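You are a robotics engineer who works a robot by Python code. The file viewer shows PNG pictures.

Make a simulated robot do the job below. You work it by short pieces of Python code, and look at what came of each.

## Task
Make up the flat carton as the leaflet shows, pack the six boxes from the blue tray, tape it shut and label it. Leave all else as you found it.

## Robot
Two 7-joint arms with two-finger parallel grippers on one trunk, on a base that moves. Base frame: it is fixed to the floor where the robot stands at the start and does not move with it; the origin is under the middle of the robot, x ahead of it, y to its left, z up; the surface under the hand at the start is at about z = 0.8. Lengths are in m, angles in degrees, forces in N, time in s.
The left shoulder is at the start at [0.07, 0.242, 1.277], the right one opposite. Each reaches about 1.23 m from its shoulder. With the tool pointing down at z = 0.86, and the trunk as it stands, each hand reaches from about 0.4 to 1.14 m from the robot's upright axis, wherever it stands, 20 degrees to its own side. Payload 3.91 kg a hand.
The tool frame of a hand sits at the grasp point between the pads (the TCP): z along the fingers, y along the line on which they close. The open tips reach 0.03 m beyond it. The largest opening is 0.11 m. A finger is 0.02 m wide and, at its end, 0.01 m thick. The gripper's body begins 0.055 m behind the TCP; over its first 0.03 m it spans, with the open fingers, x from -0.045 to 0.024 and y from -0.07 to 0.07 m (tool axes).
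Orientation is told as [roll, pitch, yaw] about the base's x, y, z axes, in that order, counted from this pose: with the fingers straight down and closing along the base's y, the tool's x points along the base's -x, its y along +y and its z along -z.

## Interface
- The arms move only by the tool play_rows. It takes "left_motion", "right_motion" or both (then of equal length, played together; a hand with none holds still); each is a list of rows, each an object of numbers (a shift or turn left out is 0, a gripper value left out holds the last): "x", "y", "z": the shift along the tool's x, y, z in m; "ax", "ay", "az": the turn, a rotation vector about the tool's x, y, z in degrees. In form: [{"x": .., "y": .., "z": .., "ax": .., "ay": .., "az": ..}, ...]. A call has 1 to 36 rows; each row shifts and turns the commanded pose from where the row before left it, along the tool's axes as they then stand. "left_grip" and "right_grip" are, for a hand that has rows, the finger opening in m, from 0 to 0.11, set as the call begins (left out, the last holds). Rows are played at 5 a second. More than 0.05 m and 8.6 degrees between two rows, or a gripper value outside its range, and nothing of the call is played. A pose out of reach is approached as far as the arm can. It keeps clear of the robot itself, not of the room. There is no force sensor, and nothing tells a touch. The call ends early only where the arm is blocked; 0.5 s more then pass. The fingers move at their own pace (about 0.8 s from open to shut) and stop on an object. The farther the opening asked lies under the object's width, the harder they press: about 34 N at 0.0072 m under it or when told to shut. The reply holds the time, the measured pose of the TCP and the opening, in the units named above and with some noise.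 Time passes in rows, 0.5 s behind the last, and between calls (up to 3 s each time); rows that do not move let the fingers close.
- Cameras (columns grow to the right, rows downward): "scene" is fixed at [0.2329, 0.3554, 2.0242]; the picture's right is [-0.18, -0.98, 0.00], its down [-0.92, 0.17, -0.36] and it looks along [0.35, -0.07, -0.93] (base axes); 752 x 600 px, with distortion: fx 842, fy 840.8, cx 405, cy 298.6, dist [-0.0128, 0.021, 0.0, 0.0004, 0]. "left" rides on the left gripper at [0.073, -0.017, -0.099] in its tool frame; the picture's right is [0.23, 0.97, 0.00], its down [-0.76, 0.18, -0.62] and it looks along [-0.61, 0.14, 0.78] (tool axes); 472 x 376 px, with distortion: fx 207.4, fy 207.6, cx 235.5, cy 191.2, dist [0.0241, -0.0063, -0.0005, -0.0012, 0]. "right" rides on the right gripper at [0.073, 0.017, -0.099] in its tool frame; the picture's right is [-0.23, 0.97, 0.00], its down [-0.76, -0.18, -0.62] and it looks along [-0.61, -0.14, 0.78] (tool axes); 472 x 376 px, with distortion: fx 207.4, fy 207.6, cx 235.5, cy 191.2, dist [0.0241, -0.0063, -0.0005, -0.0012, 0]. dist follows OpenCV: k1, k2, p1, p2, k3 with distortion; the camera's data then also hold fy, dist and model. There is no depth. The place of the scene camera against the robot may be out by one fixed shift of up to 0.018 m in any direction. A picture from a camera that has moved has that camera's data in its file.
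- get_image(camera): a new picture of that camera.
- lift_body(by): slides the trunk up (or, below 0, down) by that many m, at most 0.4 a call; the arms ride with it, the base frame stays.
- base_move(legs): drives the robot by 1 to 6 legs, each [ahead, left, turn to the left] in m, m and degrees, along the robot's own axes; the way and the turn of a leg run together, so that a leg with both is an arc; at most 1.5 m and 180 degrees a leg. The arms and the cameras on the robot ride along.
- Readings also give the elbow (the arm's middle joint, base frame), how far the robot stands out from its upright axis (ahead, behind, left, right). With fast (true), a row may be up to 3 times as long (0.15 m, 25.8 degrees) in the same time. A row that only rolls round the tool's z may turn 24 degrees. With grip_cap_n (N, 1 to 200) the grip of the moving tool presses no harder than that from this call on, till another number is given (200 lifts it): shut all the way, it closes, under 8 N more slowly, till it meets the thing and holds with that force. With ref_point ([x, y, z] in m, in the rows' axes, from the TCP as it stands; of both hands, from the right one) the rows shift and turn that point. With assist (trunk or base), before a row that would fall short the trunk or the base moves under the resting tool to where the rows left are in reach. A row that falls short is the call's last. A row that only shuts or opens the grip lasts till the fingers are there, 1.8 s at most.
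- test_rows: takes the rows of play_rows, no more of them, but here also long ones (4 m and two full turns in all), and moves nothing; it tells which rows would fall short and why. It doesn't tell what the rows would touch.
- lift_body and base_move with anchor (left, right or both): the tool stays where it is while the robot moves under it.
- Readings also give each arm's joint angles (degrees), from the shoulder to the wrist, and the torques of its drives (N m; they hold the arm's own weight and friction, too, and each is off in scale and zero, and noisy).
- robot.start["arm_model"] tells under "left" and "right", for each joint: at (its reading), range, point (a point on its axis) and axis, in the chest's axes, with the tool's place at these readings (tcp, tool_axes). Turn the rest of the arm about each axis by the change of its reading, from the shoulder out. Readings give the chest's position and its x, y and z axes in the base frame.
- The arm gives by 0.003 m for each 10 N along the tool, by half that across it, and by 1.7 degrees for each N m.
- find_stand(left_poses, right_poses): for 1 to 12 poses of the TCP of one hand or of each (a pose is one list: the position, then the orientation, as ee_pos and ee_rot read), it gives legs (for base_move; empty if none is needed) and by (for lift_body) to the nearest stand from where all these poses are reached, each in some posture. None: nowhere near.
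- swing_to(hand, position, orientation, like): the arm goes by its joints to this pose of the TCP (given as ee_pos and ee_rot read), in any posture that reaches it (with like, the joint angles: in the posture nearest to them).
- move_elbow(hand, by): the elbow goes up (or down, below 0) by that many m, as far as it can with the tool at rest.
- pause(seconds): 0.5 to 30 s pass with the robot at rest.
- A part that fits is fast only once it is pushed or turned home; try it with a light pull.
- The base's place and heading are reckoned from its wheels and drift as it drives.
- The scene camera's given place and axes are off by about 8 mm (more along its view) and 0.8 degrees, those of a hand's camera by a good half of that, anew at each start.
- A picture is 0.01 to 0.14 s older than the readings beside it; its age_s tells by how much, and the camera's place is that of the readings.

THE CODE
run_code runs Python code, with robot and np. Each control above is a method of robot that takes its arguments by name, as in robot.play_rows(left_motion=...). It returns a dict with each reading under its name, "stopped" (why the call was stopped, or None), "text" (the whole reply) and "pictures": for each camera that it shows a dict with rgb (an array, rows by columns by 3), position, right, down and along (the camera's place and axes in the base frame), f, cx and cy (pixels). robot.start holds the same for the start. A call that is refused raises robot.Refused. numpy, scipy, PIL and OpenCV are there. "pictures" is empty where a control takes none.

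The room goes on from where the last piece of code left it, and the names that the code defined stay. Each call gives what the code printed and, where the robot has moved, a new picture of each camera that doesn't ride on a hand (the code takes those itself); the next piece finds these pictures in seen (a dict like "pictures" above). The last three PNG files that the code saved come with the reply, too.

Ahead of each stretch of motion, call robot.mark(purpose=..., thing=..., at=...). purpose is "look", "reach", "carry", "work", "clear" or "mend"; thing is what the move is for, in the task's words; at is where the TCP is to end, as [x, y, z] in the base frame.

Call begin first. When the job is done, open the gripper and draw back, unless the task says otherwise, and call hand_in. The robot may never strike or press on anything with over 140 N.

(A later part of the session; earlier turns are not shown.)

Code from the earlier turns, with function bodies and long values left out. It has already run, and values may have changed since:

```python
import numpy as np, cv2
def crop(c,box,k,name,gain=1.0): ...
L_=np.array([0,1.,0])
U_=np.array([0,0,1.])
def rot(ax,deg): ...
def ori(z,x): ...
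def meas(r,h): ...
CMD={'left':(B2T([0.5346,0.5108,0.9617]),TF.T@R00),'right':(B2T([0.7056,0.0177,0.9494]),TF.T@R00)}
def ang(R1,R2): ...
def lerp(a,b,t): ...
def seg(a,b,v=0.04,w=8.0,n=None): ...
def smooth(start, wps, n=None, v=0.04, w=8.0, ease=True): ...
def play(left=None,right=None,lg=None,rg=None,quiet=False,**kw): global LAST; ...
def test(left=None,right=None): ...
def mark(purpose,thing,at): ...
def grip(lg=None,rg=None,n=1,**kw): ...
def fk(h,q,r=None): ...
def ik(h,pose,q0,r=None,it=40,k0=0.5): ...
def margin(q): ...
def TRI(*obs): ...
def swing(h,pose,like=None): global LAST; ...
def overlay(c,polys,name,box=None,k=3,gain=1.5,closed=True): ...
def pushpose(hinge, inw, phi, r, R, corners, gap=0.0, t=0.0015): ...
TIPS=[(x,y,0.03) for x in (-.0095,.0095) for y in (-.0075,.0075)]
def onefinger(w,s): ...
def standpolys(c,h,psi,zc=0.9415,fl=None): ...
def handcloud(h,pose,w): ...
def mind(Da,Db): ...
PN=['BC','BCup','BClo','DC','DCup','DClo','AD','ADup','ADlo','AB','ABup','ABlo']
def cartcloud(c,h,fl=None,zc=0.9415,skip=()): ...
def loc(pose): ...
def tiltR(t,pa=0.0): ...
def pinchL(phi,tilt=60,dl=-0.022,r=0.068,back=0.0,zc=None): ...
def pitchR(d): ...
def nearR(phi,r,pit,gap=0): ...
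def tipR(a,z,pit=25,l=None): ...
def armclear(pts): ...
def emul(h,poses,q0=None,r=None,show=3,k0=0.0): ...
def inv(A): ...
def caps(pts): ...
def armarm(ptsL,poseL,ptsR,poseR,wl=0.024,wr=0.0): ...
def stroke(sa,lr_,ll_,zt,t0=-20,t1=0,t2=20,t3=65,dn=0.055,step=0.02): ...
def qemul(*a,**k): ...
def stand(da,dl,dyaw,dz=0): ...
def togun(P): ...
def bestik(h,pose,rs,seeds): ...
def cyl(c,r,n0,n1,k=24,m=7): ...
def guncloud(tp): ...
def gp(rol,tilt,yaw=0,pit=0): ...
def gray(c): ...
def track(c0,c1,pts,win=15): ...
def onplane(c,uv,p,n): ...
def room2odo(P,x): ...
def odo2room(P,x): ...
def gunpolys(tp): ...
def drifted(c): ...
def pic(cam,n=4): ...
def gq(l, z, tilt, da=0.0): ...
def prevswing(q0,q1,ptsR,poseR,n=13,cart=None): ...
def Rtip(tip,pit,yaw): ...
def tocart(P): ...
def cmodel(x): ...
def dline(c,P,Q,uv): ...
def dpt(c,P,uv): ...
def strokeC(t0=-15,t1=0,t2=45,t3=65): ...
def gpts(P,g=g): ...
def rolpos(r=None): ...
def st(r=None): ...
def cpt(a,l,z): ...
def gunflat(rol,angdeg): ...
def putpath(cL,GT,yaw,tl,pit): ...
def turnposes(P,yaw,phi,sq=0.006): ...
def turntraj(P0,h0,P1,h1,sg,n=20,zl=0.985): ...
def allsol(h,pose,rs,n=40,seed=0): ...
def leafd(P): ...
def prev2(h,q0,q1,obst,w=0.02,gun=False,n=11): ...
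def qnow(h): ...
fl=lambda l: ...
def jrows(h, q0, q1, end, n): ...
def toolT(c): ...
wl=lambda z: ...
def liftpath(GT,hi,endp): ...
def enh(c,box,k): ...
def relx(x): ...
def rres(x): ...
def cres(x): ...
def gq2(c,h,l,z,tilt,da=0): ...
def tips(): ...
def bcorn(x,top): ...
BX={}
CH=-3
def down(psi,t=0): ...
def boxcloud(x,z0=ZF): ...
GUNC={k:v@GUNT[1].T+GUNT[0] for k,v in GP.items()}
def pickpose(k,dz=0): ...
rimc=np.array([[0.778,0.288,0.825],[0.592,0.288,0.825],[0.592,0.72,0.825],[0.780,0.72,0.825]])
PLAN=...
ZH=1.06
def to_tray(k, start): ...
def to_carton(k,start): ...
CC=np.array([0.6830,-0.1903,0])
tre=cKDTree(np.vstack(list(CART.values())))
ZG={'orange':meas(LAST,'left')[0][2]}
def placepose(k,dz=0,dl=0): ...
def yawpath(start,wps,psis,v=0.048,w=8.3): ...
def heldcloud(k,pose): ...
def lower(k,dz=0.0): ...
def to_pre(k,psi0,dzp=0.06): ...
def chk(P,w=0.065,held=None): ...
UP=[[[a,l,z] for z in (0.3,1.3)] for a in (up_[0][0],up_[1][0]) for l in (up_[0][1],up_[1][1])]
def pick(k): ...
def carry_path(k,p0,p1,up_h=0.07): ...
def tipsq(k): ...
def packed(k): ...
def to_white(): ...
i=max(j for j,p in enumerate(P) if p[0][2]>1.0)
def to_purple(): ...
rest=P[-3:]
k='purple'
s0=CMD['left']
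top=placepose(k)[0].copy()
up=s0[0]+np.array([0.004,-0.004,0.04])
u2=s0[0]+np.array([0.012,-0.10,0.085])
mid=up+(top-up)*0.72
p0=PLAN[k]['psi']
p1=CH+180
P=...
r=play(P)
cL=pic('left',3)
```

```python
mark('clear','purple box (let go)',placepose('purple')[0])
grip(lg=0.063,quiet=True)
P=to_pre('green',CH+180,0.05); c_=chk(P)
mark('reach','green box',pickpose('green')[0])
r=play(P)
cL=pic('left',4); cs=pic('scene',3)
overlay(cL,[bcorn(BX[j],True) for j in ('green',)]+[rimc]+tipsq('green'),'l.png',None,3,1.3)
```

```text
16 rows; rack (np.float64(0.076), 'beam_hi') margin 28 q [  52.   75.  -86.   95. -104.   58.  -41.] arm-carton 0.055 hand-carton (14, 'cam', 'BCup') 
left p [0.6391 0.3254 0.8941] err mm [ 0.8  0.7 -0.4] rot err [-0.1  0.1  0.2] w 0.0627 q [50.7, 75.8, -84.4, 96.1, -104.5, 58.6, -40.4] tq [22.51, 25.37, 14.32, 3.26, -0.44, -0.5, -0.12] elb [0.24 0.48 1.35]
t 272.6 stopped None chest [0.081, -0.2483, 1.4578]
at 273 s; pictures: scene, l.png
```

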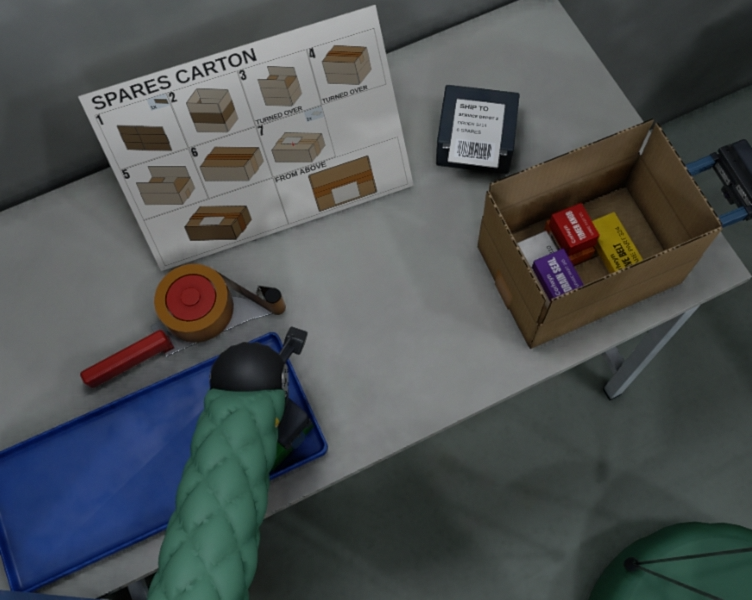

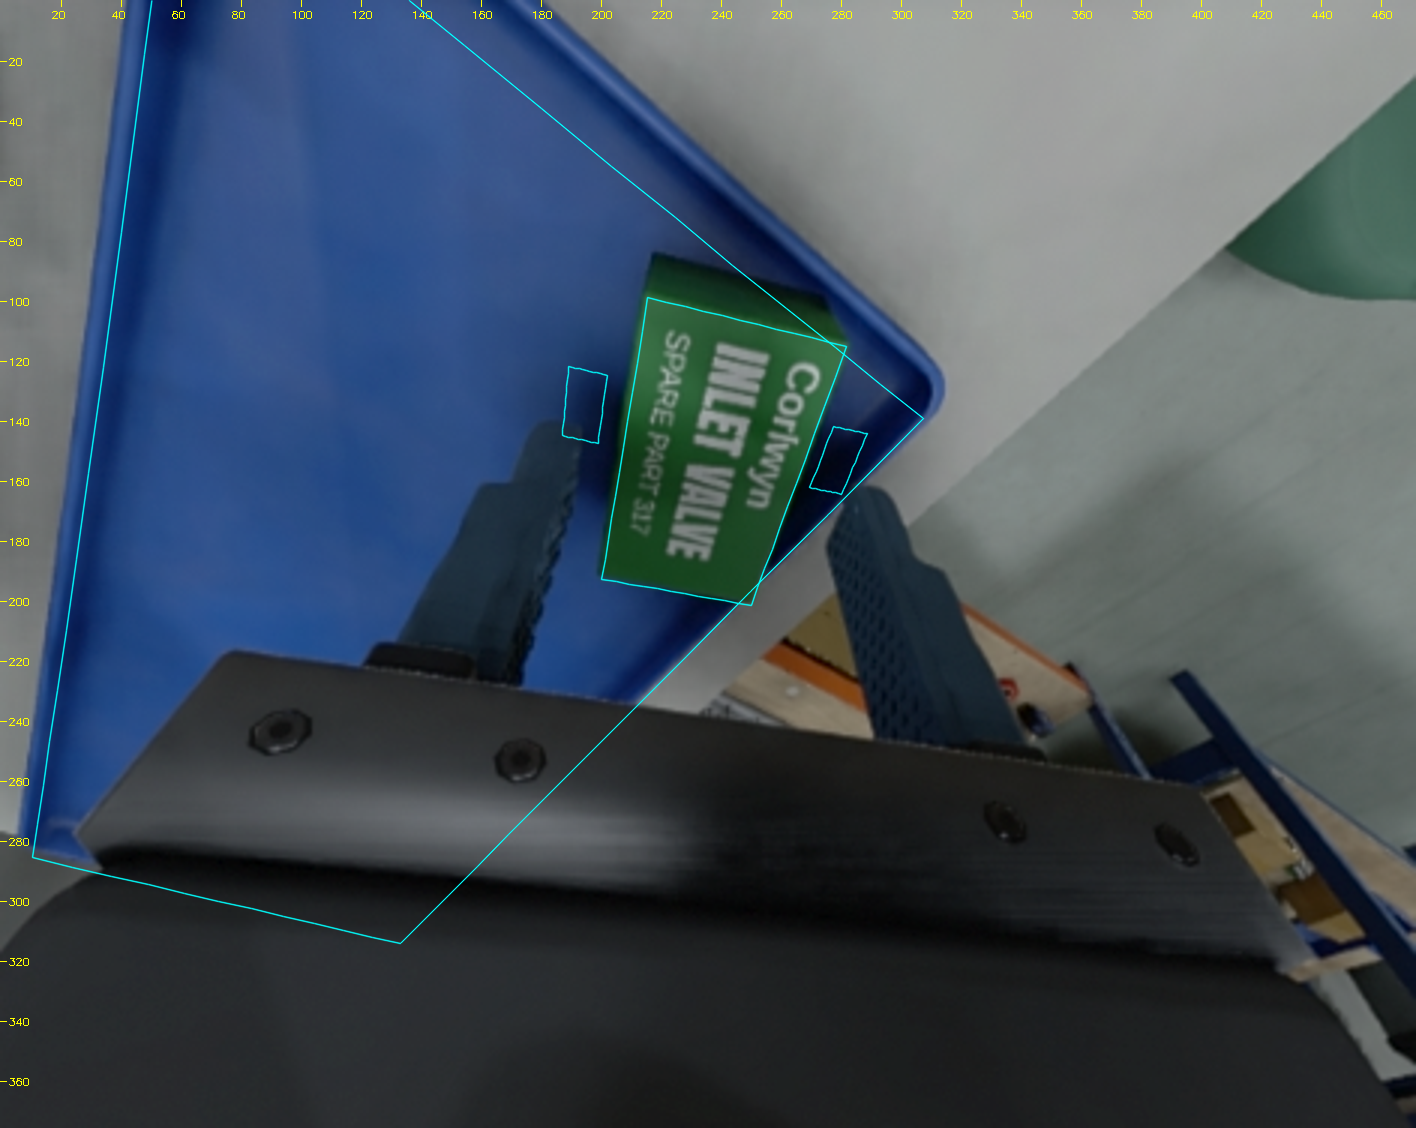

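```python
k='green'; PLAN[k]['dz']=0.013; pick(k)
PLAN[k]['pl']=(-0.024,-0.0575,0.8066+0.0217,180)
P=carry_path(k,PLAN[k]['psi'],CH+180,0.08); c_=chk(P,0.05,k)
assert min(tre.query(heldcloud(k,p))[0].min() for p in P)>0.008
mark('carry','green box',placepose(k)[0])
r=play(P)
cL=pic('left',3); crop(cL,(0,0,472,376),2,'l.png',1.3)
```

```text
left p [0.6396 0.3267 0.8478] err mm [ 1.4  2.  -2.2] rot err [-0.2  0.1  0.2] w 0.0497 q [51.1, 73.5, -88.2, 92.7, -104.6, 55.1, -40.7] tq [24.03, 25.22, 14.13, 3.52, -0.44, -0.57, -0.15] elb [0.25 0.47 1.34]
t 275.1 stopped None chest [0.0815, -0.2487, 1.4528]
21 rows; rack (np.float64(0.068), 'beam_hi') margin 23 q [  54.   32.  -87.   99. -123.   79.   69.] arm-carton 0.038 hand-carton (14, 'body', 'DCup') box-carton 0.017
left p [ 0.6545 -0.2498  0.8745] err mm [-1.5 -3.3  2.4] rot err [-0.  -0.3 -0. ] w 0.0497 q [52.8, 32.3, -85.6, 100.8, -124.7, 80.5, 70.2] tq [33.82, 4.75, 12.27, 8.56, -0.55, -0.89, -0.13] elb [0.47 0.21 1.17]
t 279.6 stopped None chest [0.0827, -0.253, 1.4564]
at 280 s; pictures: scene, l.png
```

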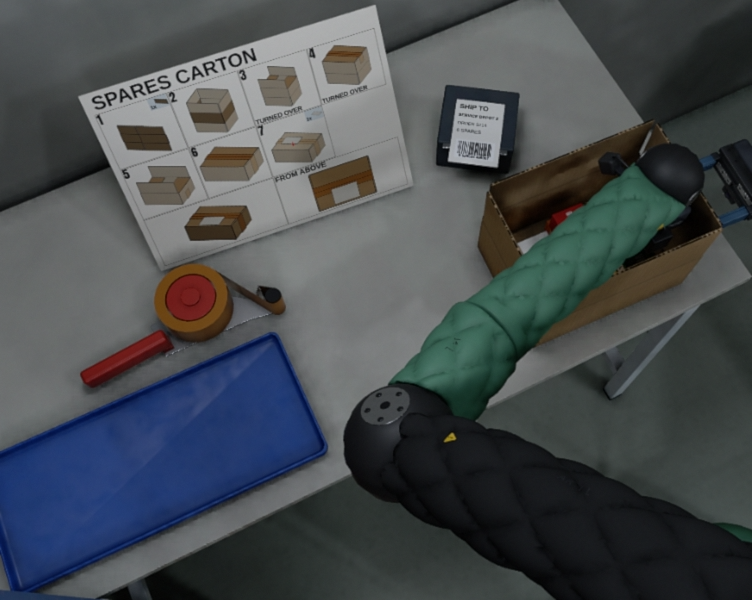

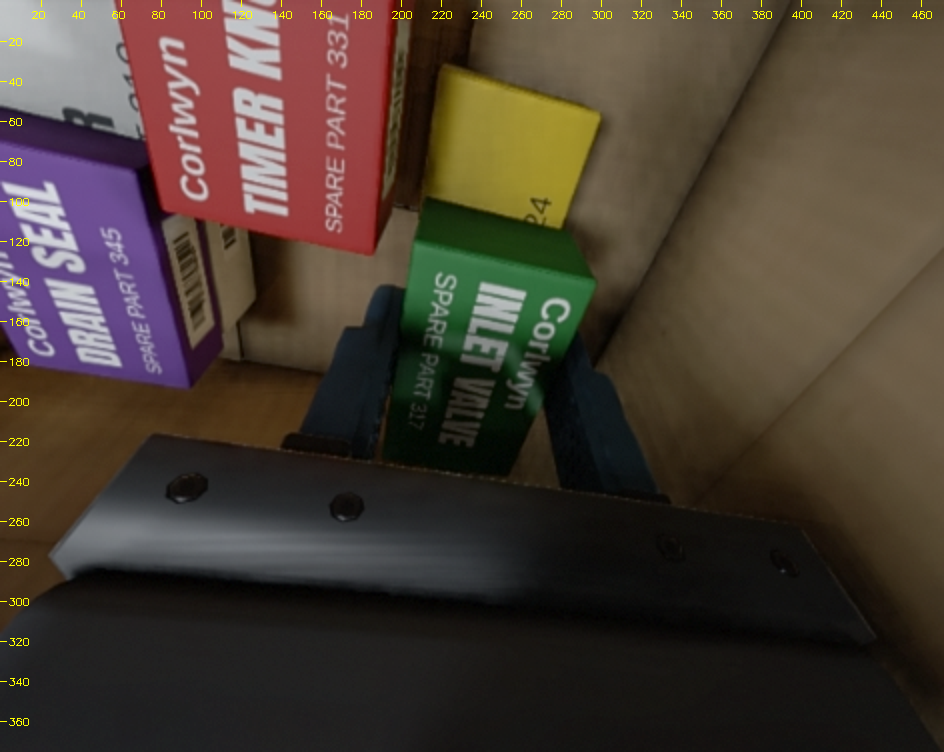

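```python
import linecache
keys=[k for k in linecache.cache if k.startswith('<')]
print(len(keys),keys[:3],keys[-3:])
SRC={k:''.join(linecache.cache[k][2]) for k in keys if len(linecache.cache[k])==4}
for k,s in SRC.items():
    if 'mark(' in s and ('flap' in s or 'tape' in s): print(k,len(s),[l.strip()[:90] for l in s.splitlines() if 'mark(' in l])
```

```text
0 [] []
at 280 s; pictures: none, as the robot has not moved
```

```python
print(pushpose.__code__.co_filename, pinchL.__code__.co_filename, pushpose.__code__.co_firstlineno)
fn=[k for k in linecache.cache if 'piece' in k or 'code' in k or 'cell' in k]
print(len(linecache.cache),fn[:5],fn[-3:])
```

```text
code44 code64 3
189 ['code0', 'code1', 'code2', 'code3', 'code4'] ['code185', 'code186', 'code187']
at 280 s; pictures: none, as the robot has not moved
```

```python
SRC={int(k[4:]):''.join(linecache.cache[k][2]) for k in linecache.cache if k.startswith('code') and k[4:].isdigit()}
for k in sorted(SRC):
    s=SRC[k]
    if k<170 and 'mark(' in s: print(k,len(s),[l.strip()[5:60] for l in s.splitlines() if 'mark(' in l])
```

```text
9 5342 ['ark(purpose,thing,at): robot.mark(purpose=purpose,thing']
15 808 ["'reach','flat carton',[0.468,-0.17,0.8035])"]
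18 273 ["'look','space round the left elbow',look[0])"]
22 318 ["'reach','flat carton',[0.468,-0.17,0.8035])"]
27 306 ["'reach','flat carton',[0.51,-0.17,0.8055])"]
28 495 ["'work','flat carton: lift the right flaps',[0.501,-0.17"]
31 574 ["'reach','flat carton: upper long flap',padpose(0.55,0.8"]
34 368 ["'reach','flat carton: lower short flap',[0.48,-0.17,0.8"]
35 590 ["'work','flat carton: upper long flap',[0.532,-0.03,0.86"]
36 476 ["'reach','flat carton: lower short flap',[0.531,-0.17,0."]
38 1172 ["'work','flat carton: open it to a sleeve',P[-1][0][0])"]
41 351 ["'carry','carton: stand the sleeve upright',pl[-1][0]-U_"]
42 309 ["'work','carton: set the corner folds',hands(Cst,Rst,104"]
43 418 ["'clear','carton: let the folds spring back',hands(Cs2,R"]
45 311 ["'reach','carton: short bottom flaps',pl[-1][0])"]
48 966 ["'mend','carton: pinch the short flaps to square it',gl["]
49 478 ["'work','carton: set the corner folds',P[-1][0][0])"]
51 752 ["'reach','carton: short bottom flaps',shortL(0,0.008)[0]"]
52 358 ["'work','carton: fold the short bottom flaps',shortL(130"]
57 418 ["'clear','carton: short bottom flaps',shortL(70)[0])"]
60 775 ["'work','carton: hold both short bottom flaps down',Rhol"]
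62 610 ["'reach','carton: far long bottom flap',st0[0])", "'work','carton: fold the far long bottom flap',fl[-1][0"]
65 464 ["'mend','carton: pinch the far long flap',g[0])"]
66 785 ["'mend','carton: steer it back to its place',pl[-1][0])"]
67 740 ["'work','carton: fold the far long bottom flap',fl[-1][0"]
69 445 ["'reach','carton: near long bottom flap',st0[0])", "'work','carton: fold the near long bottom flap',fr[-1]["]
80 477 ["'clear','carton: far long bottom flap',out[0])", "'work','carton: hold the bottom flaps flat',tipR(0.008,"]
85 141 ["'reach','tape gun',(0.93,0.635,0.836))"]
95 364 ["'carry','tape gun',tuple(gp((sa,lr_-0.02,0.945),-15)[0]"]
105 645 ["'mend','carton',tuple(tg[0]))"]
110 315 ["'work','tape',tuple(st0[0]))"]
134 342 ["'carry','tape gun',tuple(GT[0]))"]
138 811 ["'clear','tape gun',tuple(upL[0]))"]
140 352 ["'reach','carton',tuple(turnposes(P0,CH,0)[0][0]))"]
142 255 ["'mend','tape gun',tuple(GT[0]))"]
145 1023 ["'mend','tape',tuple(dn[-1][0]))"]
152 1445 ["'carry','tape gun',tuple(GT2[0]))", "'clear','tape gun',tuple(upL[0]))", "'reach','carton',tuple(turnposes(P0,CH,0)[0][0]))"]
154 763 ["'reach','carton',tuple(turnposes(P0,CH,0)[0][0]))"]
156 709 ["'carry','carton',tuple(turnposes(P1,-3,-180)[0][0]))"]
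164 377 ["'carry','carton (set upright on the table)',Ld[0])"]
at 280 s; pictures: none, as the robot has not moved
```

```python
zc=0.8538; zs=zc+0.048; zl=zc+0.051; zt=zc+0.053
R45=ori([0,-0.707,-0.707],U_)
def sL(phi,gap=0,r=None): 
    r=np.interp(phi,[0,40,97],[0.058,0.055,0.046]) if r is None else r
    return loc(pushpose([0.012,0.1315,zs],-L_,phi,r,R45,TIPS,gap))
def sR(phi,t,r,gap=0,a=-0.025): return loc(pushpose([a,-0.1315,zs],L_,phi,r,tiltR(t,0.1*t/20),onefinger(0.11,1),gap))
Rhold=loc((np.array([-0.025,0,zs+0.0215]),tiltR(0)))
s0=CMD['left']; up=(np.r_[s0[0][:2],1.045],s0[1]); l0=sL(0,0.010)
over=(cpt(0.0,0.09,1.075),lerp(up,l0,0.55)[1]); ov2=(l0[0]+np.array([0,0.012,0.055]),lerp(up,l0,0.95)[1])
pl=smooth(s0,[up,over,ov2,l0],v=0.048,w=8.3)
r0=sR(0,20,0.064,0.010); c0=CMD['right']
pr=smooth(c0,[(c0[0]+np.array([0,-0.03,0.07]),lerp(c0,r0,0.3)[1]),(r0[0]+np.array([0,-0.07,0.02]),lerp(c0,r0,0.85)[1]),r0],n=len(pl))
print(len(pl),max(ang(a[1],b[1]) for a,b in zip(pr[:-1],pr[1:])))
PH=[(0,0,20,.064),(10,10,20,.064),(22,21,20,.064),(35,33,20,.064),(48,45,20,.065),(60,56,20,.066),(72,66,19,.067),(82,74,16,.069),(89,81,11,.071),(94,87,6,.073),(96,92,2,.073)]
fl=[sL(x[0]) for x in PH]+[sL(96)]; fr=[sR(*x[1:]) for x in PH]+[Rhold]
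oL=emul('left',pl+fl,show=4); oR=emul('right',pr+fr,show=4)
CART=cartcloud(CC[:2],CH,None,zc)
print([mind(handcloud('left',p,0.063),CART)[0][0] for p in pl]); print([mind(handcloud('right',p,0.11),CART)[0][0] for p in pr])
print(np.array([armarm(a[2],p,b[2],q_,0.0 if i>len(pl)-3 else 0.063,0.11) for i,(a,p,b,q_) in enumerate(zip(oL,pl+fl,oR,pr+fr))]).min(0))
for x,p,q_ in list(zip(PH,fl,fr))[::2]:
    K=cartcloud(CC[:2],CH,{'AB':(x[0],0),'DC':(x[1],0)},zc); print(x,[m for m in mind(handcloud('left',p,0),K) if m[1:]!=('fing','ABup')][0],[m for m in mind(handcloud('right',q_,0.11),K) if m[1:]!=('fing','DCup')][:2])
test(pl+fl,pr+fr);
```

```text
17 6.632058755007909
0 [  54.   33.  -85.  101. -123.   82.   69.] err 0.000 m 33 elb [0.48 0.21 1.18] (np.float64(0.237), 'table')
4 [  61.   39.  -80.  113. -116.   86.   63.] err 0.000 m 29 elb [0.48 0.26 1.25] (np.float64(0.289), 'upright')
8 [  59.   53.  -77.  116. -111.   66.   25.] err 0.000 m 28 elb [0.41 0.36 1.29] (np.float64(0.191), 'beam_hi')
12 [ 55.  62. -75. 111. -89.  51. -27.] err 0.000 m 33 elb [0.34 0.42 1.3 ] (np.float64(0.137), 'beam_hi')
16 [ 47.  60. -71.  99. -69.  52. -72.] err 0.000 m 45 elb [0.33 0.41 1.26] (np.float64(0.152), 'beam_hi')
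20 [ 48.  56. -73. 100. -73.  50. -68.] err 0.000 m 44 elb [0.35 0.39 1.25] (np.float64(0.174), 'beam_hi')
24 [ 47.  54. -74.  98. -74.  48. -69.] err 0.000 m 46 elb [0.36 0.37 1.23] (np.float64(0.194), 'beam_hi')
28 [ 46.  54. -74.  97. -74.  48. -69.] err 0.000 m 47 elb [0.36 0.37 1.22] (np.float64(0.198), 'beam_hi')
left min clearance (np.float64(0.13), 'beam_hi') at 14 min margin 25 max err 0.000
0 [  25.   36.  -54.   82.  -37.   53. -106.] err 0.000 m 59 elb [ 0.25 -0.82  1.05] (np.float64(0.128), 'table')
4 [ 34.  48. -67.  98. -45.  27. -71.] err 0.000 m 46 elb [ 0.27 -0.91  1.14] (np.float64(0.201), 'table')
8 [  87.   43. -132.  110.  -58.   -7.  -13.] err 0.000 m 15 elb [ 0.45 -0.89  1.41] (np.float64(0.256), 'table')
12 [ 110.   23. -146.  117.  -13.  -12.  -16.] err 0.105 m 1 elb [ 0.53 -0.73  1.6 ] (np.float64(0.362), 'table')
16 [ 116.    1. -146.  113.   25.   -4.  -16.] err 0.181 m 1 elb [ 0.55 -0.53  1.67] (np.float64(0.397), 'table')
20 [ 115.   -3. -146.  110.   35.   -4.  -22.] err 0.156 m 1 elb [ 0.56 -0.49  1.66] (np.float64(0.379), 'table')
24 [ 114.  -12. -146.  105.   46.   -1.  -28.] err 0.205 m 1 elb [ 0.55 -0.41  1.64] (np.float64(0.355), 'table')
28 [ 117.  -22. -146.   98.    4.   15.   26.] err 0.306 m 1 elb [ 0.52 -0.32  1.65] (np.float64(0.372), 'table')
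right min clearance (np.float64(0.128), 'table') at 0 min margin 1 max err 0.317
[14, 17, 29, 42, 64, 67, 70, 73, 62, 53, 45, 35, 30, 29, 31, 15, 11]
[37, 39, 41, 43, 43, 37, 27, 18, 10, 6, 10, 20, 32, 42, 49, 24, 12]
[0.119 0.125 0.118 0.022]
(0, 0, 20, 0.064) (53, 'fing', 'AB') [(56, 'fing', 'ADup'), (59, 'body', 'DCup')]
(22, 21, 20, 0.064) (48, 'fing', 'AB') [(53, 'fing', 'ADup'), (57, 'body', 'ADup')]
(48, 45, 20, 0.065) (29, 'body', 'BCup') [(43, 'body', 'ADup'), (48, 'fing', 'ABup')]
(72, 66, 19, 0.067) (20, 'body', 'BCup') [(34, 'body', 'ADup'), (39, 'fing', 'ABup')]
(89, 81, 11, 0.071) (20, 'body', 'BCup') [(23, 'body', 'ADup'), (33, 'fing', 'ABup')]
(96, 92, 2, 0.073) (20, 'body', 'BCup') [(11, 'fing', 'ABup'), (19, 'body', 'ADup')]
every row is in reach
at 280 s; pictures: scene
```

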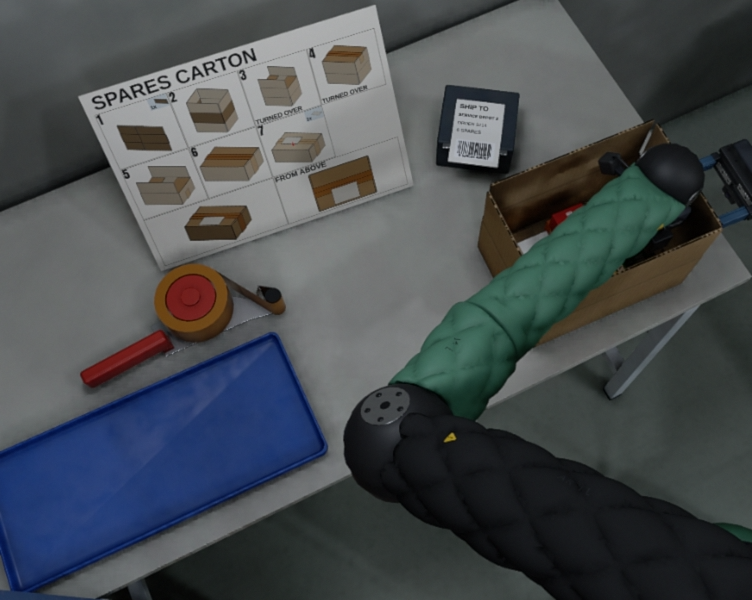

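```python
def RR_(t,roll,pa=0.0): return rot(U_,CH)@tiltR(t,pa)@rot(U_,-roll)
print(ang(RR_(90,90),c0[1]),ang(RR_(90,-90),c0[1]))
pr=smooth(c0,[(c0[0]+np.array([0,-0.035,0.07]),RR_(62,68)),(r0[0]+np.array([0,-0.085,0.03]),RR_(33,25,0.05)),(r0[0]+np.array([0,-0.02,0.02]),RR_(22,4,0.1)),r0],n=len(pl))
print(max(ang(a[1],b[1]) for a,b in zip([c0]+pr[:-1],pr)))
oR=emul('right',pr+fr,show=3)
print([mind(handcloud('right',p,0.11),CART)[0][0] for p in pr])
print(np.array([armarm(a[2],p,b[2],q_,0.0 if i>len(pl)-3 else 0.063,0.11) for i,(a,p,b,q_) in enumerate(zip(oL,pl+fl,oR,pr+fr))]).min(0))
# follow-up: near flap and hold
LR=0.04
st0=nearR(0,0.066,48,0.012)
p2=smooth(Rhold,[(Rhold[0]+U_*0.07,Rhold[1]),(cpt(-0.05,0.015,zs+0.152),rot(U_,CH)@pitchR(75)),(st0[0]+np.array([-0.003,0,0.052]),rot(U_,CH)@pitchR(52)),st0],v=0.04)
f2=[nearR(x,r,pt) for x,r,pt in ((0,.066,48),(10,.066,46),(22,.068,43),(35,.071,39),(47,.075,35),(58,.08,31),(67,.084,28),(72,.087,26))]+[tipR(0.001,zl+0.0285),tipR(0.012,zl+0.023),tipR(0.008,zt-0.002)]
o2=emul('right',p2+f2,oR[-1][0],show=3)
print(zl)
```

```text
6.697864597785223e-15 179.99999999999997
7.102545163725248
0 [  26.   36.  -55.   82.  -38.   54. -106.] err 0.000 m 59 elb [ 0.26 -0.82  1.06] (np.float64(0.13), 'table')
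3 [ 37.  46. -68.  93. -49.  41. -76.] err 0.000 m 51 elb [ 0.29 -0.89  1.14] (np.float64(0.198), 'table')
6 [ 53.  50. -85. 102. -66.  33. -37.] err 0.000 m 42 elb [ 0.34 -0.92  1.23] (np.float64(0.254), 'table')
9 [ 69.  50. -99. 110. -88.  32.  10.] err 0.000 m 34 elb [ 0.39 -0.92  1.31] (np.float64(0.306), 'table')
12 [  76.   46. -102.  114. -100.   43.   46.] err 0.000 m 30 elb [ 0.43 -0.9   1.35] (np.float64(0.353), 'table')
15 [  76.   36. -103.  112. -111.   53.   79.] err 0.000 m 32 elb [ 0.48 -0.83  1.34] (np.float64(0.348), 'table')
18 [  76.   32. -103.  110. -113.   55.   84.] err 0.000 m 34 elb [ 0.5  -0.8   1.33] (np.float64(0.338), 'table')
21 [  74.   28. -103.  107. -114.   55.   86.] err 0.000 m 37 elb [ 0.52 -0.76  1.31] (np.float64(0.323), 'table')
24 [  74.   24. -105.  103. -114.   57.   87.] err 0.000 m 41 elb [ 0.53 -0.72  1.3 ] (np.float64(0.297), 'table')
27 [  75.   16. -108.   95. -108.   68.   85.] err 0.000 m 39 elb [ 0.56 -0.65  1.3 ] (np.float64(0.27), 'table')
28 [  74.   15. -109.   94. -108.   69.   85.] err 0.000 m 38 elb [ 0.56 -0.64  1.3 ] (np.float64(0.26), 'table')
right min clearance (np.float64(0.13), 'table') at 0 min margin 30 max err 0.000
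[39, 44, 48, 53, 57, 51, 41, 30, 25, 26, 32, 43, 49, 55, 42, 23, 12]
[0.143 0.073 0.118 0.022]
0 [  76.   15. -108.   95. -107.   70.   85.] err 0.000 m 38 elb [ 0.56 -0.65  1.31] (np.float64(0.283), 'table')
3 [  83.   15. -108.  108. -117.   75.   99.] err 0.000 m 36 elb [ 0.58 -0.65  1.38] (np.float64(0.377), 'table')
6 [  83.    8. -116.  118. -141.   88.  121.] err 0.000 m 23 elb [ 0.59 -0.59  1.38] (np.float64(0.356), 'table')
9 [  80.    6. -121.  114. -150.   88.  125.] err 0.000 m 14 elb [ 0.58 -0.57  1.35] (np.float64(0.298), 'table')
12 [  81.    5. -124.  110. -158.   89.  126.] err 0.000 m 6 elb [ 0.59 -0.56  1.35] (np.float64(0.261), 'table')
15 [  83.   -1. -133.  105. -163.   91.  135.] err 0.007 m 1 elb [ 0.59 -0.51  1.37] (np.float64(0.205), 'table')
18 [  86.   -4. -137.  101. -163.   88.  139.] err 0.001 m 1 elb [ 0.59 -0.48  1.39] (np.float64(0.181), 'table')
19 [  84.   -6. -139.   99. -163.   87.  141.] err 0.002 m 1 elb [ 0.59 -0.47  1.38] (np.float64(0.159), 'table')
right min clearance (np.float64(0.159), 'table') at 19 min margin 1 max err 0.007
0.9048
at 280 s; pictures: none, as the robot has not moved
```

```python
preR=(r0[0]+np.array([0,-0.05,0.035]),r0[1])
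back=([preR,r0]+fr+p2+f2)[::-1]
for seed in ([22,9,-65,98,-37,-75,-107],[35,12,-78,100,-25,-75,-95],[48,12,-90,100,-15,-78,-85]):
    q,e,pts=ik('right',back[0],np.array(seed,float),k0=0); print('end',q.round(0),pts[3].round(2),armclear(pts))
    o=qemul('right',back,q); Q=np.array([x[0] for x in o])
    print('  hold',o[len(f2)+len(p2)][0].round(0),o[len(f2)+len(p2)][2][3].round(2),'start',Q[-1].round(0),o[-1][2][3].round(2),'margin %.0f'%min(margin(x) for x in Q),'err %.3f'%max(x[1] for x in o),min(armclear(x[2]) for x in o))
    qS=Q[-1]
    if seed[0]==35: qRs=qS.copy()
prev2('right',qnow('right'),qRs,CART,w=0.08)
```

```text
end [  22.   10.  -66.   99.  -36.  -74. -108.] [ 0.27 -0.58  0.96] (np.float64(0.159), 'table')
  hold [  23.    0.  -42.   94.   16. -111. -135.] [ 0.3  -0.5   0.97] start [  18.    9.  -24.  114.   34. -110. -140.] [ 0.25 -0.6   0.96] margin 1 err 0.020 (np.float64(0.159), 'table')
end [ 34.  14. -79.  99. -28. -81. -97.] [ 0.36 -0.62  1.02] (np.float64(0.159), 'table')
  hold [  31.    7.  -52.   94.   29. -107. -124.] [ 0.35 -0.57  1.  ] start [  25.   21.  -35.  114.   45. -101. -129.] [ 0.29 -0.7   1.  ] margin 2 err 0.000 (np.float64(0.159), 'table')
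end [ 46.  14. -93.  99. -20. -86. -85.] [ 0.43 -0.63  1.08] (np.float64(0.159), 'table')
  hold [  41.   13.  -66.   94.   43.  -99. -114.] [ 0.41 -0.62  1.06] start [  36.   32.  -51.  114.   55.  -89. -118.] [ 0.34 -0.79  1.09] margin 9 err 0.000 (np.float64(0.159), 'table')
[ 0.67 -0.39  0.88] z [0.1 1.  0. ] elb [ 0.24 -0.81  1.04] 0.123 table 0.043 tray 0.632 leaf 1.000 (38, 'fing', 'DC')
[ 0.72 -0.37  0.92] z [0.3 0.9 0.1] elb [ 0.25 -0.8   1.04] 0.115 table 0.069 tray 0.604 leaf 1.000 (4, 'fing', 'DCup')
[ 0.77 -0.36  0.96] z [0.5 0.8 0.1] elb [ 0.25 -0.79  1.03] 0.12 table 0.103 tray 0.596 leaf 1.000 (2, 'fing', 'DCup')
[ 0.81 -0.37  0.99] z [0.7 0.7 0.1] elb [ 0.26 -0.78  1.03] 0.139 table 0.130 tray 0.601 leaf 1.000 (5, 'fing', 'BCup')
[ 0.83 -0.37  1.  ] z [ 0.8  0.6 -0.1] elb [ 0.26 -0.77  1.02] 0.165 table 0.152 tray 0.610 leaf 1.000 (23, 'body', 'DCup')
[ 0.83 -0.37  1.01] z [ 0.9  0.4 -0.2] elb [ 0.27 -0.76  1.02] 0.197 table 0.169 tray 0.614 leaf 1.000 (33, 'body', 'BCup')
[ 0.82 -0.37  1.01] z [ 0.8  0.4 -0.4] elb [ 0.27 -0.74  1.01] 0.227 table 0.163 tray 0.611 leaf 1.000 (37, 'body', 'DCup')
[ 0.8  -0.36  1.01] z [ 0.7  0.4 -0.6] elb [ 0.28 -0.73  1.01] 0.248 table 0.160 tray 0.601 leaf 1.000 (35, 'fing', 'BCup')
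[ 0.76 -0.35  1.01] z [ 0.6  0.4 -0.7] elb [ 0.28 -0.72  1.01] 0.265 table 0.164 tray 0.590 leaf 1.000 (11, 'fing', 'BCup')
[ 0.71 -0.34  1.03] z [ 0.3  0.4 -0.9] elb [ 0.29 -0.71  1.  ] 0.28 table 0.178 tray 0.585 leaf 1.000 (39, 'fing', 'DCup')
[ 0.65 -0.34  1.05] z [ 0.1  0.3 -0.9] elb [ 0.29 -0.7   1.  ] 0.292 table 0.203 tray 0.589 leaf 1.000 (49, 'fing', 'DCup')
dev 0.180 sink 0.000
at 280 s; pictures: none, as the robot has not moved
```

```python
A0=(c0[0]+np.array([-0.01,-0.075,0.04]),c0[1])
prA=smooth(c0,[A0],n=8); oA=qemul('right',prA); qA=oA[-1][0]
preR=(r0[0]+np.array([0,-0.085,0.02]),r0[1])
back=([preR]+seg(preR,r0,n=3)+fr+p2+f2)[::-1]
q,e,pts=ik('right',back[0],np.array([44,12,-88,100,-18,-80,-88.]),k0=0); o=qemul('right',back,q); qRs=o[-1][0]; print(qA.round(0),qRs.round(0),min(margin(x[0]) for x in o))
prev2('right',qA,qRs,CART,w=0.08)
```

```text
[  23.   41.  -50.   84.  -34.   59. -109.] [  32.   33.  -46.  114.   54.  -90. -123.] 7.457642276135843
[ 0.66 -0.46  0.91] z [ 0.1  1.  -0. ] elb [ 0.23 -0.86  1.07] 0.203 table 0.098 tray 0.707 leaf 1.000 (112, 'fing', 'DC')
[ 0.72 -0.44  0.95] z [0.3 1.  0.1] elb [ 0.24 -0.85  1.07] 0.193 table 0.124 tray 0.682 leaf 1.000 (78, 'fing', 'DCup')
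[ 0.76 -0.44  0.98] z [0.5 0.9 0.1] elb [ 0.24 -0.85  1.07] 0.19 table 0.144 tray 0.673 leaf 1.000 (60, 'fing', 'DCup')
[ 0.8  -0.43  1.01] z [0.7 0.7 0.1] elb [ 0.25 -0.84  1.07] 0.195 table 0.165 tray 0.673 leaf 1.000 (59, 'fing', 'DCup')
[ 0.82 -0.43  1.02] z [ 0.8  0.6 -0. ] elb [ 0.26 -0.83  1.07] 0.207 table 0.178 tray 0.675 leaf 1.000 (78, 'fing', 'BCup')
[ 0.83 -0.43  1.02] z [ 0.8  0.5 -0.2] elb [ 0.27 -0.83  1.07] 0.225 table 0.186 tray 0.673 leaf 1.000 (83, 'fing', 'BCup')
[ 0.82 -0.42  1.02] z [ 0.8  0.4 -0.4] elb [ 0.28 -0.82  1.07] 0.248 table 0.175 tray 0.664 leaf 1.000 (76, 'fing', 'BCup')
[ 0.8  -0.41  1.01] z [ 0.7  0.4 -0.6] elb [ 0.28 -0.82  1.07] 0.273 table 0.164 tray 0.649 leaf 1.000 (54, 'fing', 'BCup')
[ 0.76 -0.39  1.01] z [ 0.6  0.4 -0.7] elb [ 0.29 -0.81  1.07] 0.298 table 0.161 tray 0.633 leaf 1.000 (22, 'fing', 'BCup')
[ 0.71 -0.38  1.02] z [ 0.4  0.4 -0.9] elb [ 0.3  -0.8   1.07] 0.317 table 0.169 tray 0.621 leaf 1.000 (18, 'fing', 'DCup')
[ 0.65 -0.38  1.03] z [ 0.1  0.3 -0.9] elb [ 0.31 -0.8   1.07] 0.334 table 0.188 tray 0.618 leaf 1.000 (28, 'fing', 'DCup')
dev 0.177 sink 0.000
at 280 s; pictures: none, as the robot has not moved
```

```python
preR=(r0[0]+np.array([0,-0.095,0.045]),r0[1])
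qRs,e,_=ik('right',preR,qRs,k0=0); print(qRs.round(0),e)
mark('clear','green box (let go)',placepose('green')[0])
grip(lg=0.063,quiet=True)
mark('reach','carton: short top flaps',l0[0])
play(pl[:7],prA[:7]+[],quiet=True) if False else None
prA=smooth(c0,[A0],n=8)
r=play(pl[:8],prA,quiet=True)
r=play(pl[8:],None,lg=0.0)
r=swing('right',preR,qRs)
assert np.abs(qnow('right')-qRs).max()<20
r=play(None,smooth(preR,[(r0[0]+np.array([0,-0.02,0.018]),r0[1]),r0],v=0.035),rg=0.11)
cL=pic('left',3); cR=pic('right',3); cs=pic('scene',4)
pol=[p for n,p in zip(PN,standpolys(CC[:2],CH,CH+90,zc)) if not n.endswith('lo')]
overlay(cL,pol,'l.png',None,2,1.3); overlay(cR,pol,'r.png',None,2,1.3); overlay(cs,pol,'s.png',(440,70,752,360),3,1.3)
```

```text
[  33.   34.  -44.  116.   56.  -91. -123.] 1.6451698452519725e-15
left p [ 0.7031 -0.0196  0.9789] err mm [-0.8  0.7 -2.1] rot err [-0.  -0.1 -0.1] w 0.0061 q [47.1, 60.3, -71.2, 100.6, -70.3, 51.4, -71.4] tq [30.83, 20.82, 15.46, 7.46, 0.03, -0.81, 0.03] elb [0.33 0.41 1.26]
t 286.2 stopped None chest [0.0827, -0.2516, 1.4567]
right p [ 0.6497 -0.3856  1.0595] err mm [-0.  -0.   0.6] rot err [-0.1  0.1  0.1] w 0.0802 q [33.4, 35.4, -45.5, 117.2, 56.9, -90.1, -121.6] tq [34.77, 7.6, 12.18, 12.55, -0.14, 0.55, 0.38] elb [ 0.31 -0.81  1.09]
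t 291.3 stopped None chest [0.0827, -0.2505, 1.4575]
right p [ 0.6501 -0.2911  1.0138] err mm [ 0.4 -0.6 -0.1] rot err [-0.2  0.2  0.1] w 0.1101 q [33.7, 27.2, -51.6, 112.5, 49.7, -88.7, -118.3] tq [35.55, 3.37, 10.02, 14.09, -0.09, 0.61, 0.16] elb [ 0.34 -0.75  1.06]
t 292.7 stopped None chest [0.0804, -0.2479, 1.456]
at 293 s; pictures: scene, l.png, r.png, s.png
```

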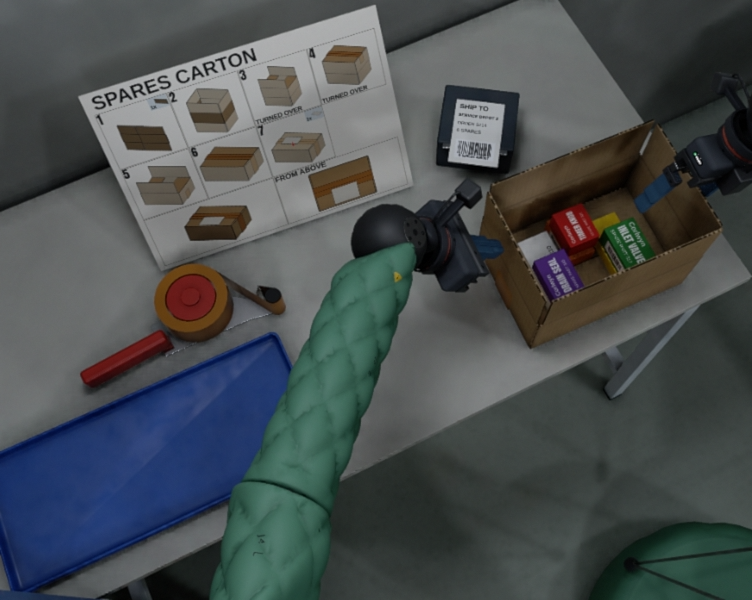

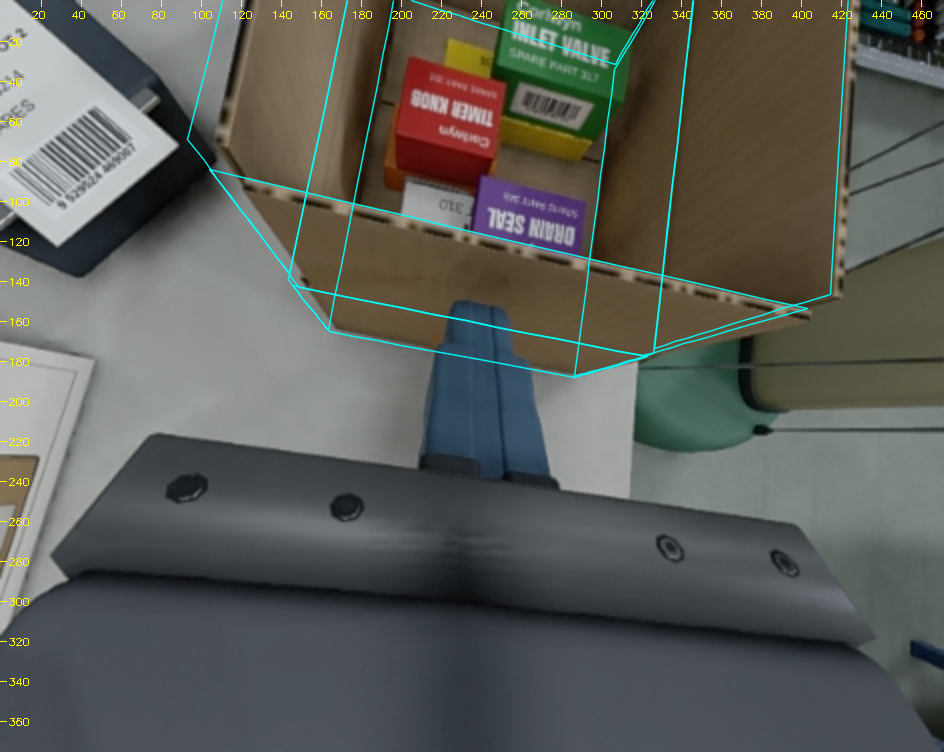

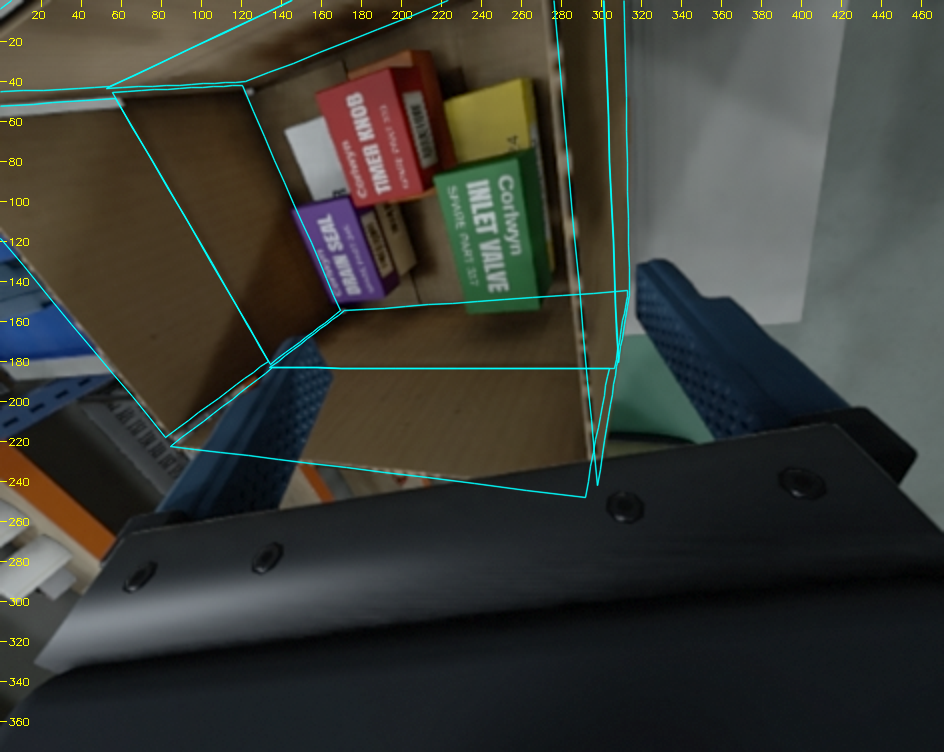

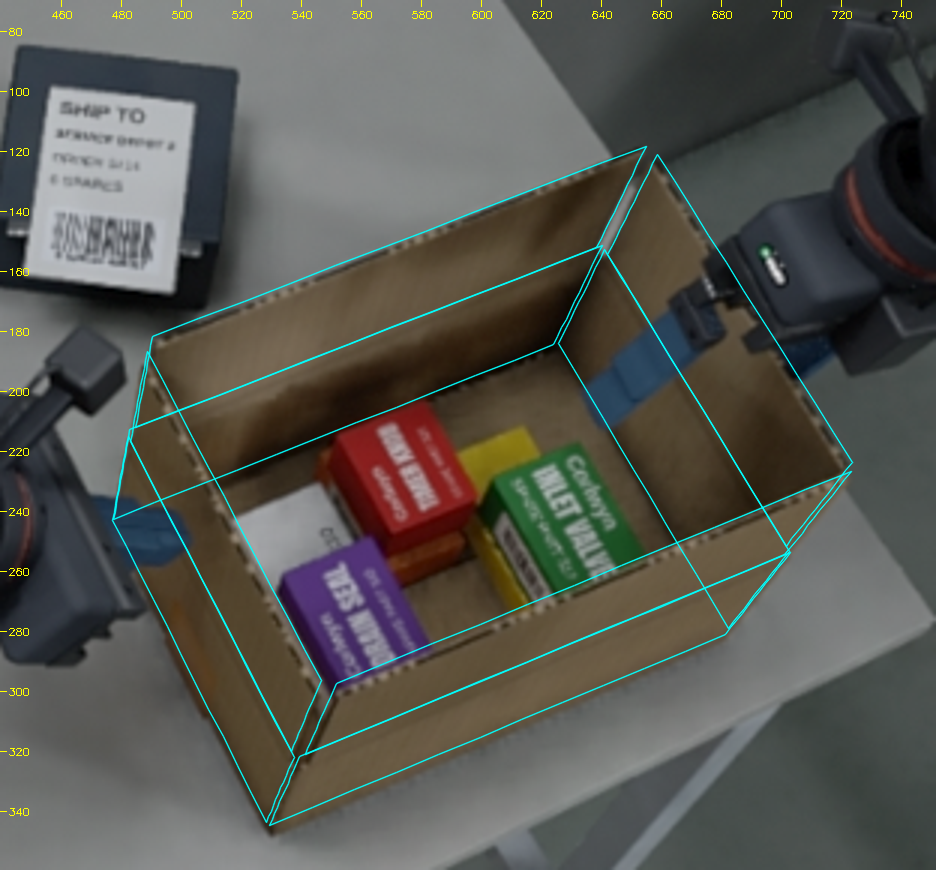

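```python
crop(cL,(80,40,200,180),8,'l.png',1.4); crop(cs,(470,165,530,255),12,'s.png',1.6); crop(cR,(0,20,160,240),5,'r.png',1.6)
for nm,ob in (('farflap TL',((cL,(110,72)),(cs,(490.7,183.3)))),('leftflap far top',((cL,(120,90)),(cs,(488,188.5)))),('leftflap near top',((cL,(403,157)),(cs,(544.5,301)))),('nearflap TL',((cL,(419,146)),(cs,(550,300.3)))),('hinge far left',((cL,(151,141)),(cR,(60,50))))):
    P,res=TRI(*ob); print(nm,tocart(P),np.round(res,4))
```

```text
farflap TL [0.0846 0.1286 0.9986] [[-5.6 -1.4]
 [ 0.9  1.4]]
leftflap far top [0.0785 0.1359 0.9991] [[-5.6 -2.2]
 [ 0.6  1.6]]
leftflap near top [-0.0906  0.1339  0.9884] [[-0.7  2.5]
 [ 1.  -0.7]]
nearflap TL [-0.0941  0.1285  0.9949] [[-0.9  3.5]
 [ 1.3 -1. ]]
hinge far left [0.0854 0.1293 0.9013] [[ 0.4  0.1]
 [-0.3 -0.3]]
at 293 s; pictures: l.png, s.png, r.png
```

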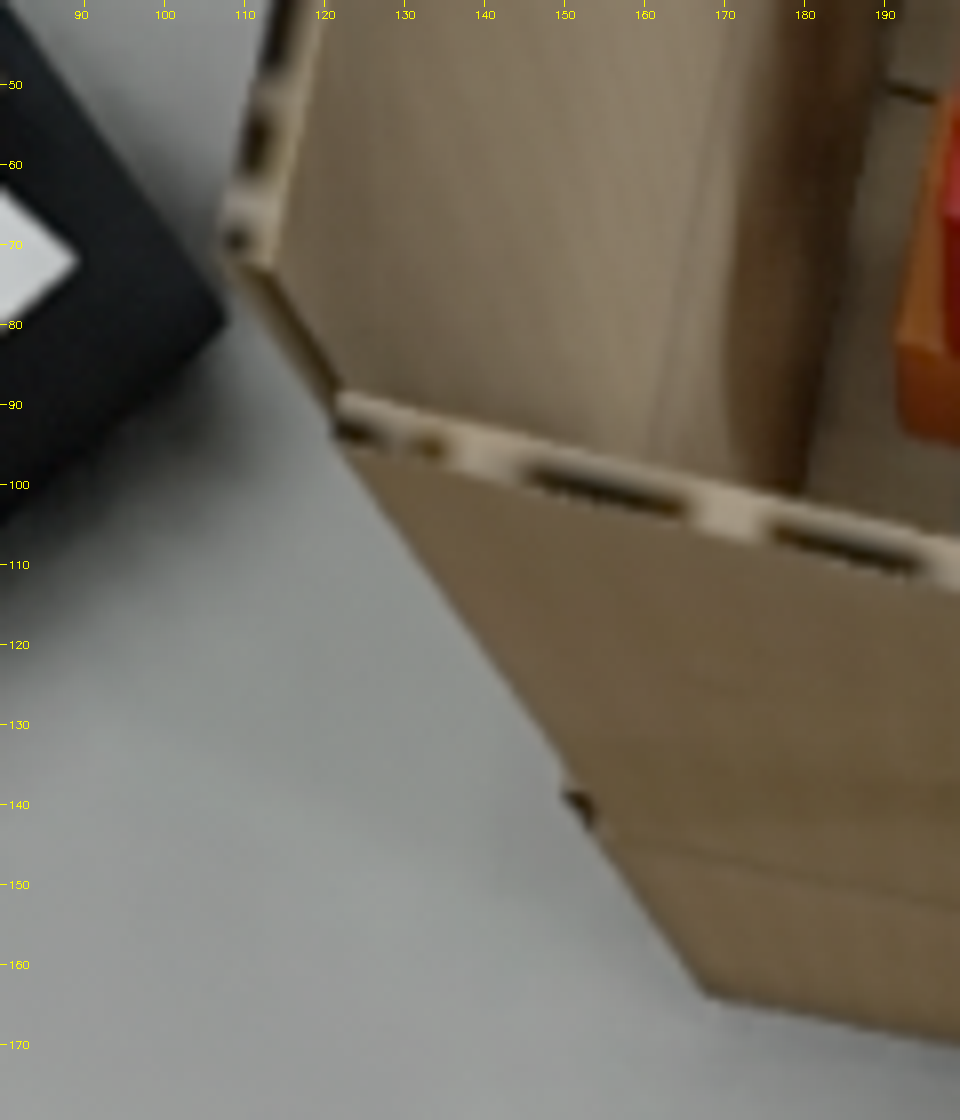

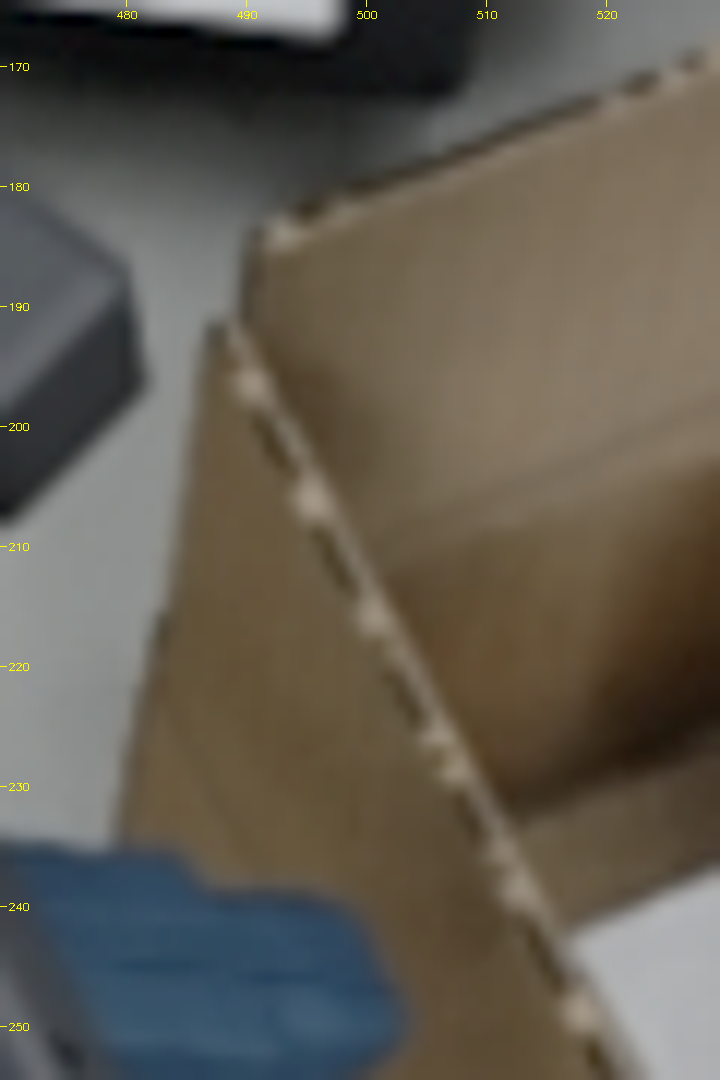

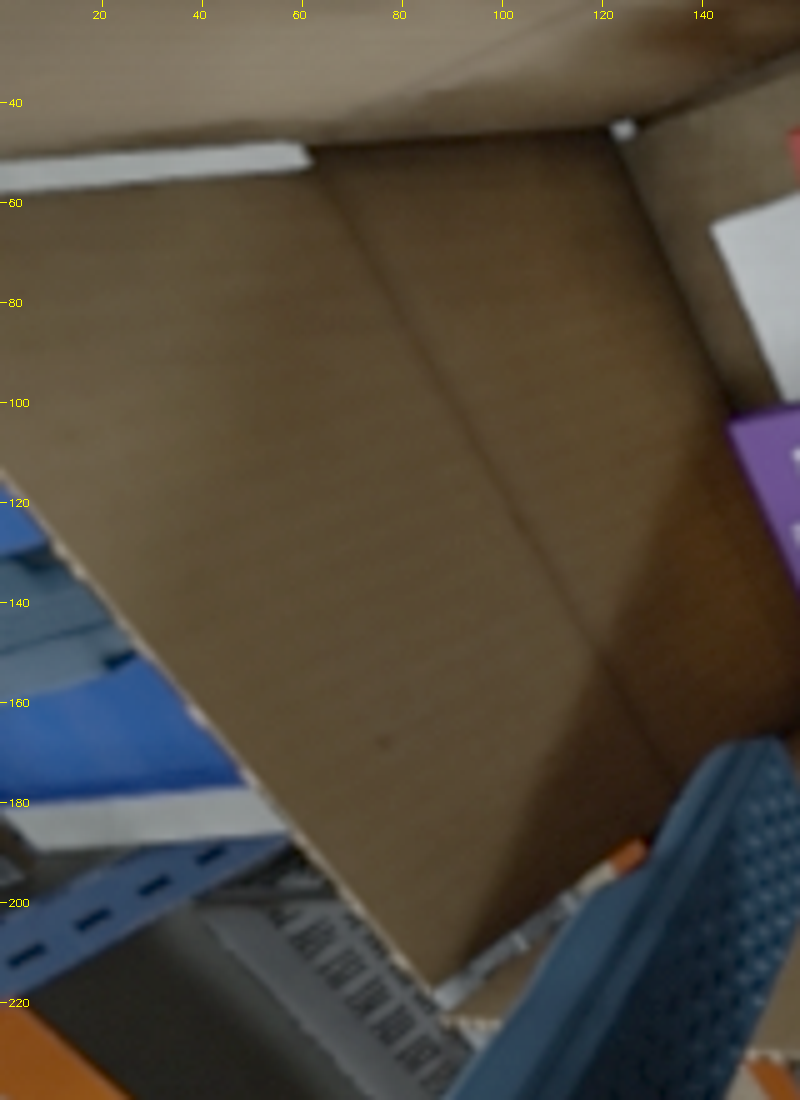

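```python
CC=np.array([0.6815,-0.1903,0])
Rhold=loc((np.array([-0.025,0,zs+0.0215]),tiltR(0)))
fl=[sL(x[0]) for x in PH]+[sL(96)]; fr=[sR(*x[1:]) for x in PH]+[Rhold]
mark('work','carton: fold the short top flaps',Rhold[0])
r=play(fl,fr)
cL=pic('left',3); cR=pic('right',3); cs=pic('scene',4)
pol=[p for n,p in zip(PN,standpolys(CC[:2],CH,CH+90,zc,{'AB':(96,0),'DC':(96,0)})) if not n.endswith('lo')]
overlay(cL,pol,'l.png',None,2,1.3); overlay(cR,pol,'r.png',None,2,1.3); overlay(cs,pol,'s.png',(440,70,752,360),3,1.3)
```

```text
left p [ 0.6994 -0.084   0.9258] err mm [ 0.3  1.2 -1.2] rot err [ 0.   0.1 -0.3] w 0.0 q [45.6, 54.1, -73.4, 98.8, -76.1, 47.6, -67.4] tq [30.96, 18.14, 14.73, 7.97, 0.01, -0.81, -0.08] elb [0.36 0.38 1.22]
right p [ 0.6574 -0.1885  0.9236] err mm [0.9 0.5 0.3] rot err [-0.3  0.1 -0.2] w 0.1101 q [39.3, 13.3, -64.2, 95.5, 40.9, -100.7, -114.1] tq [36.52, -7.15, 7.85, 13.25, -0.06, 0.85, 0.32] elb [ 0.4  -0.62  1.06]
t 296.3 stopped None chest [0.0801, -0.2475, 1.4555]
at 296 s; pictures: scene, l.png, r.png, s.png
```

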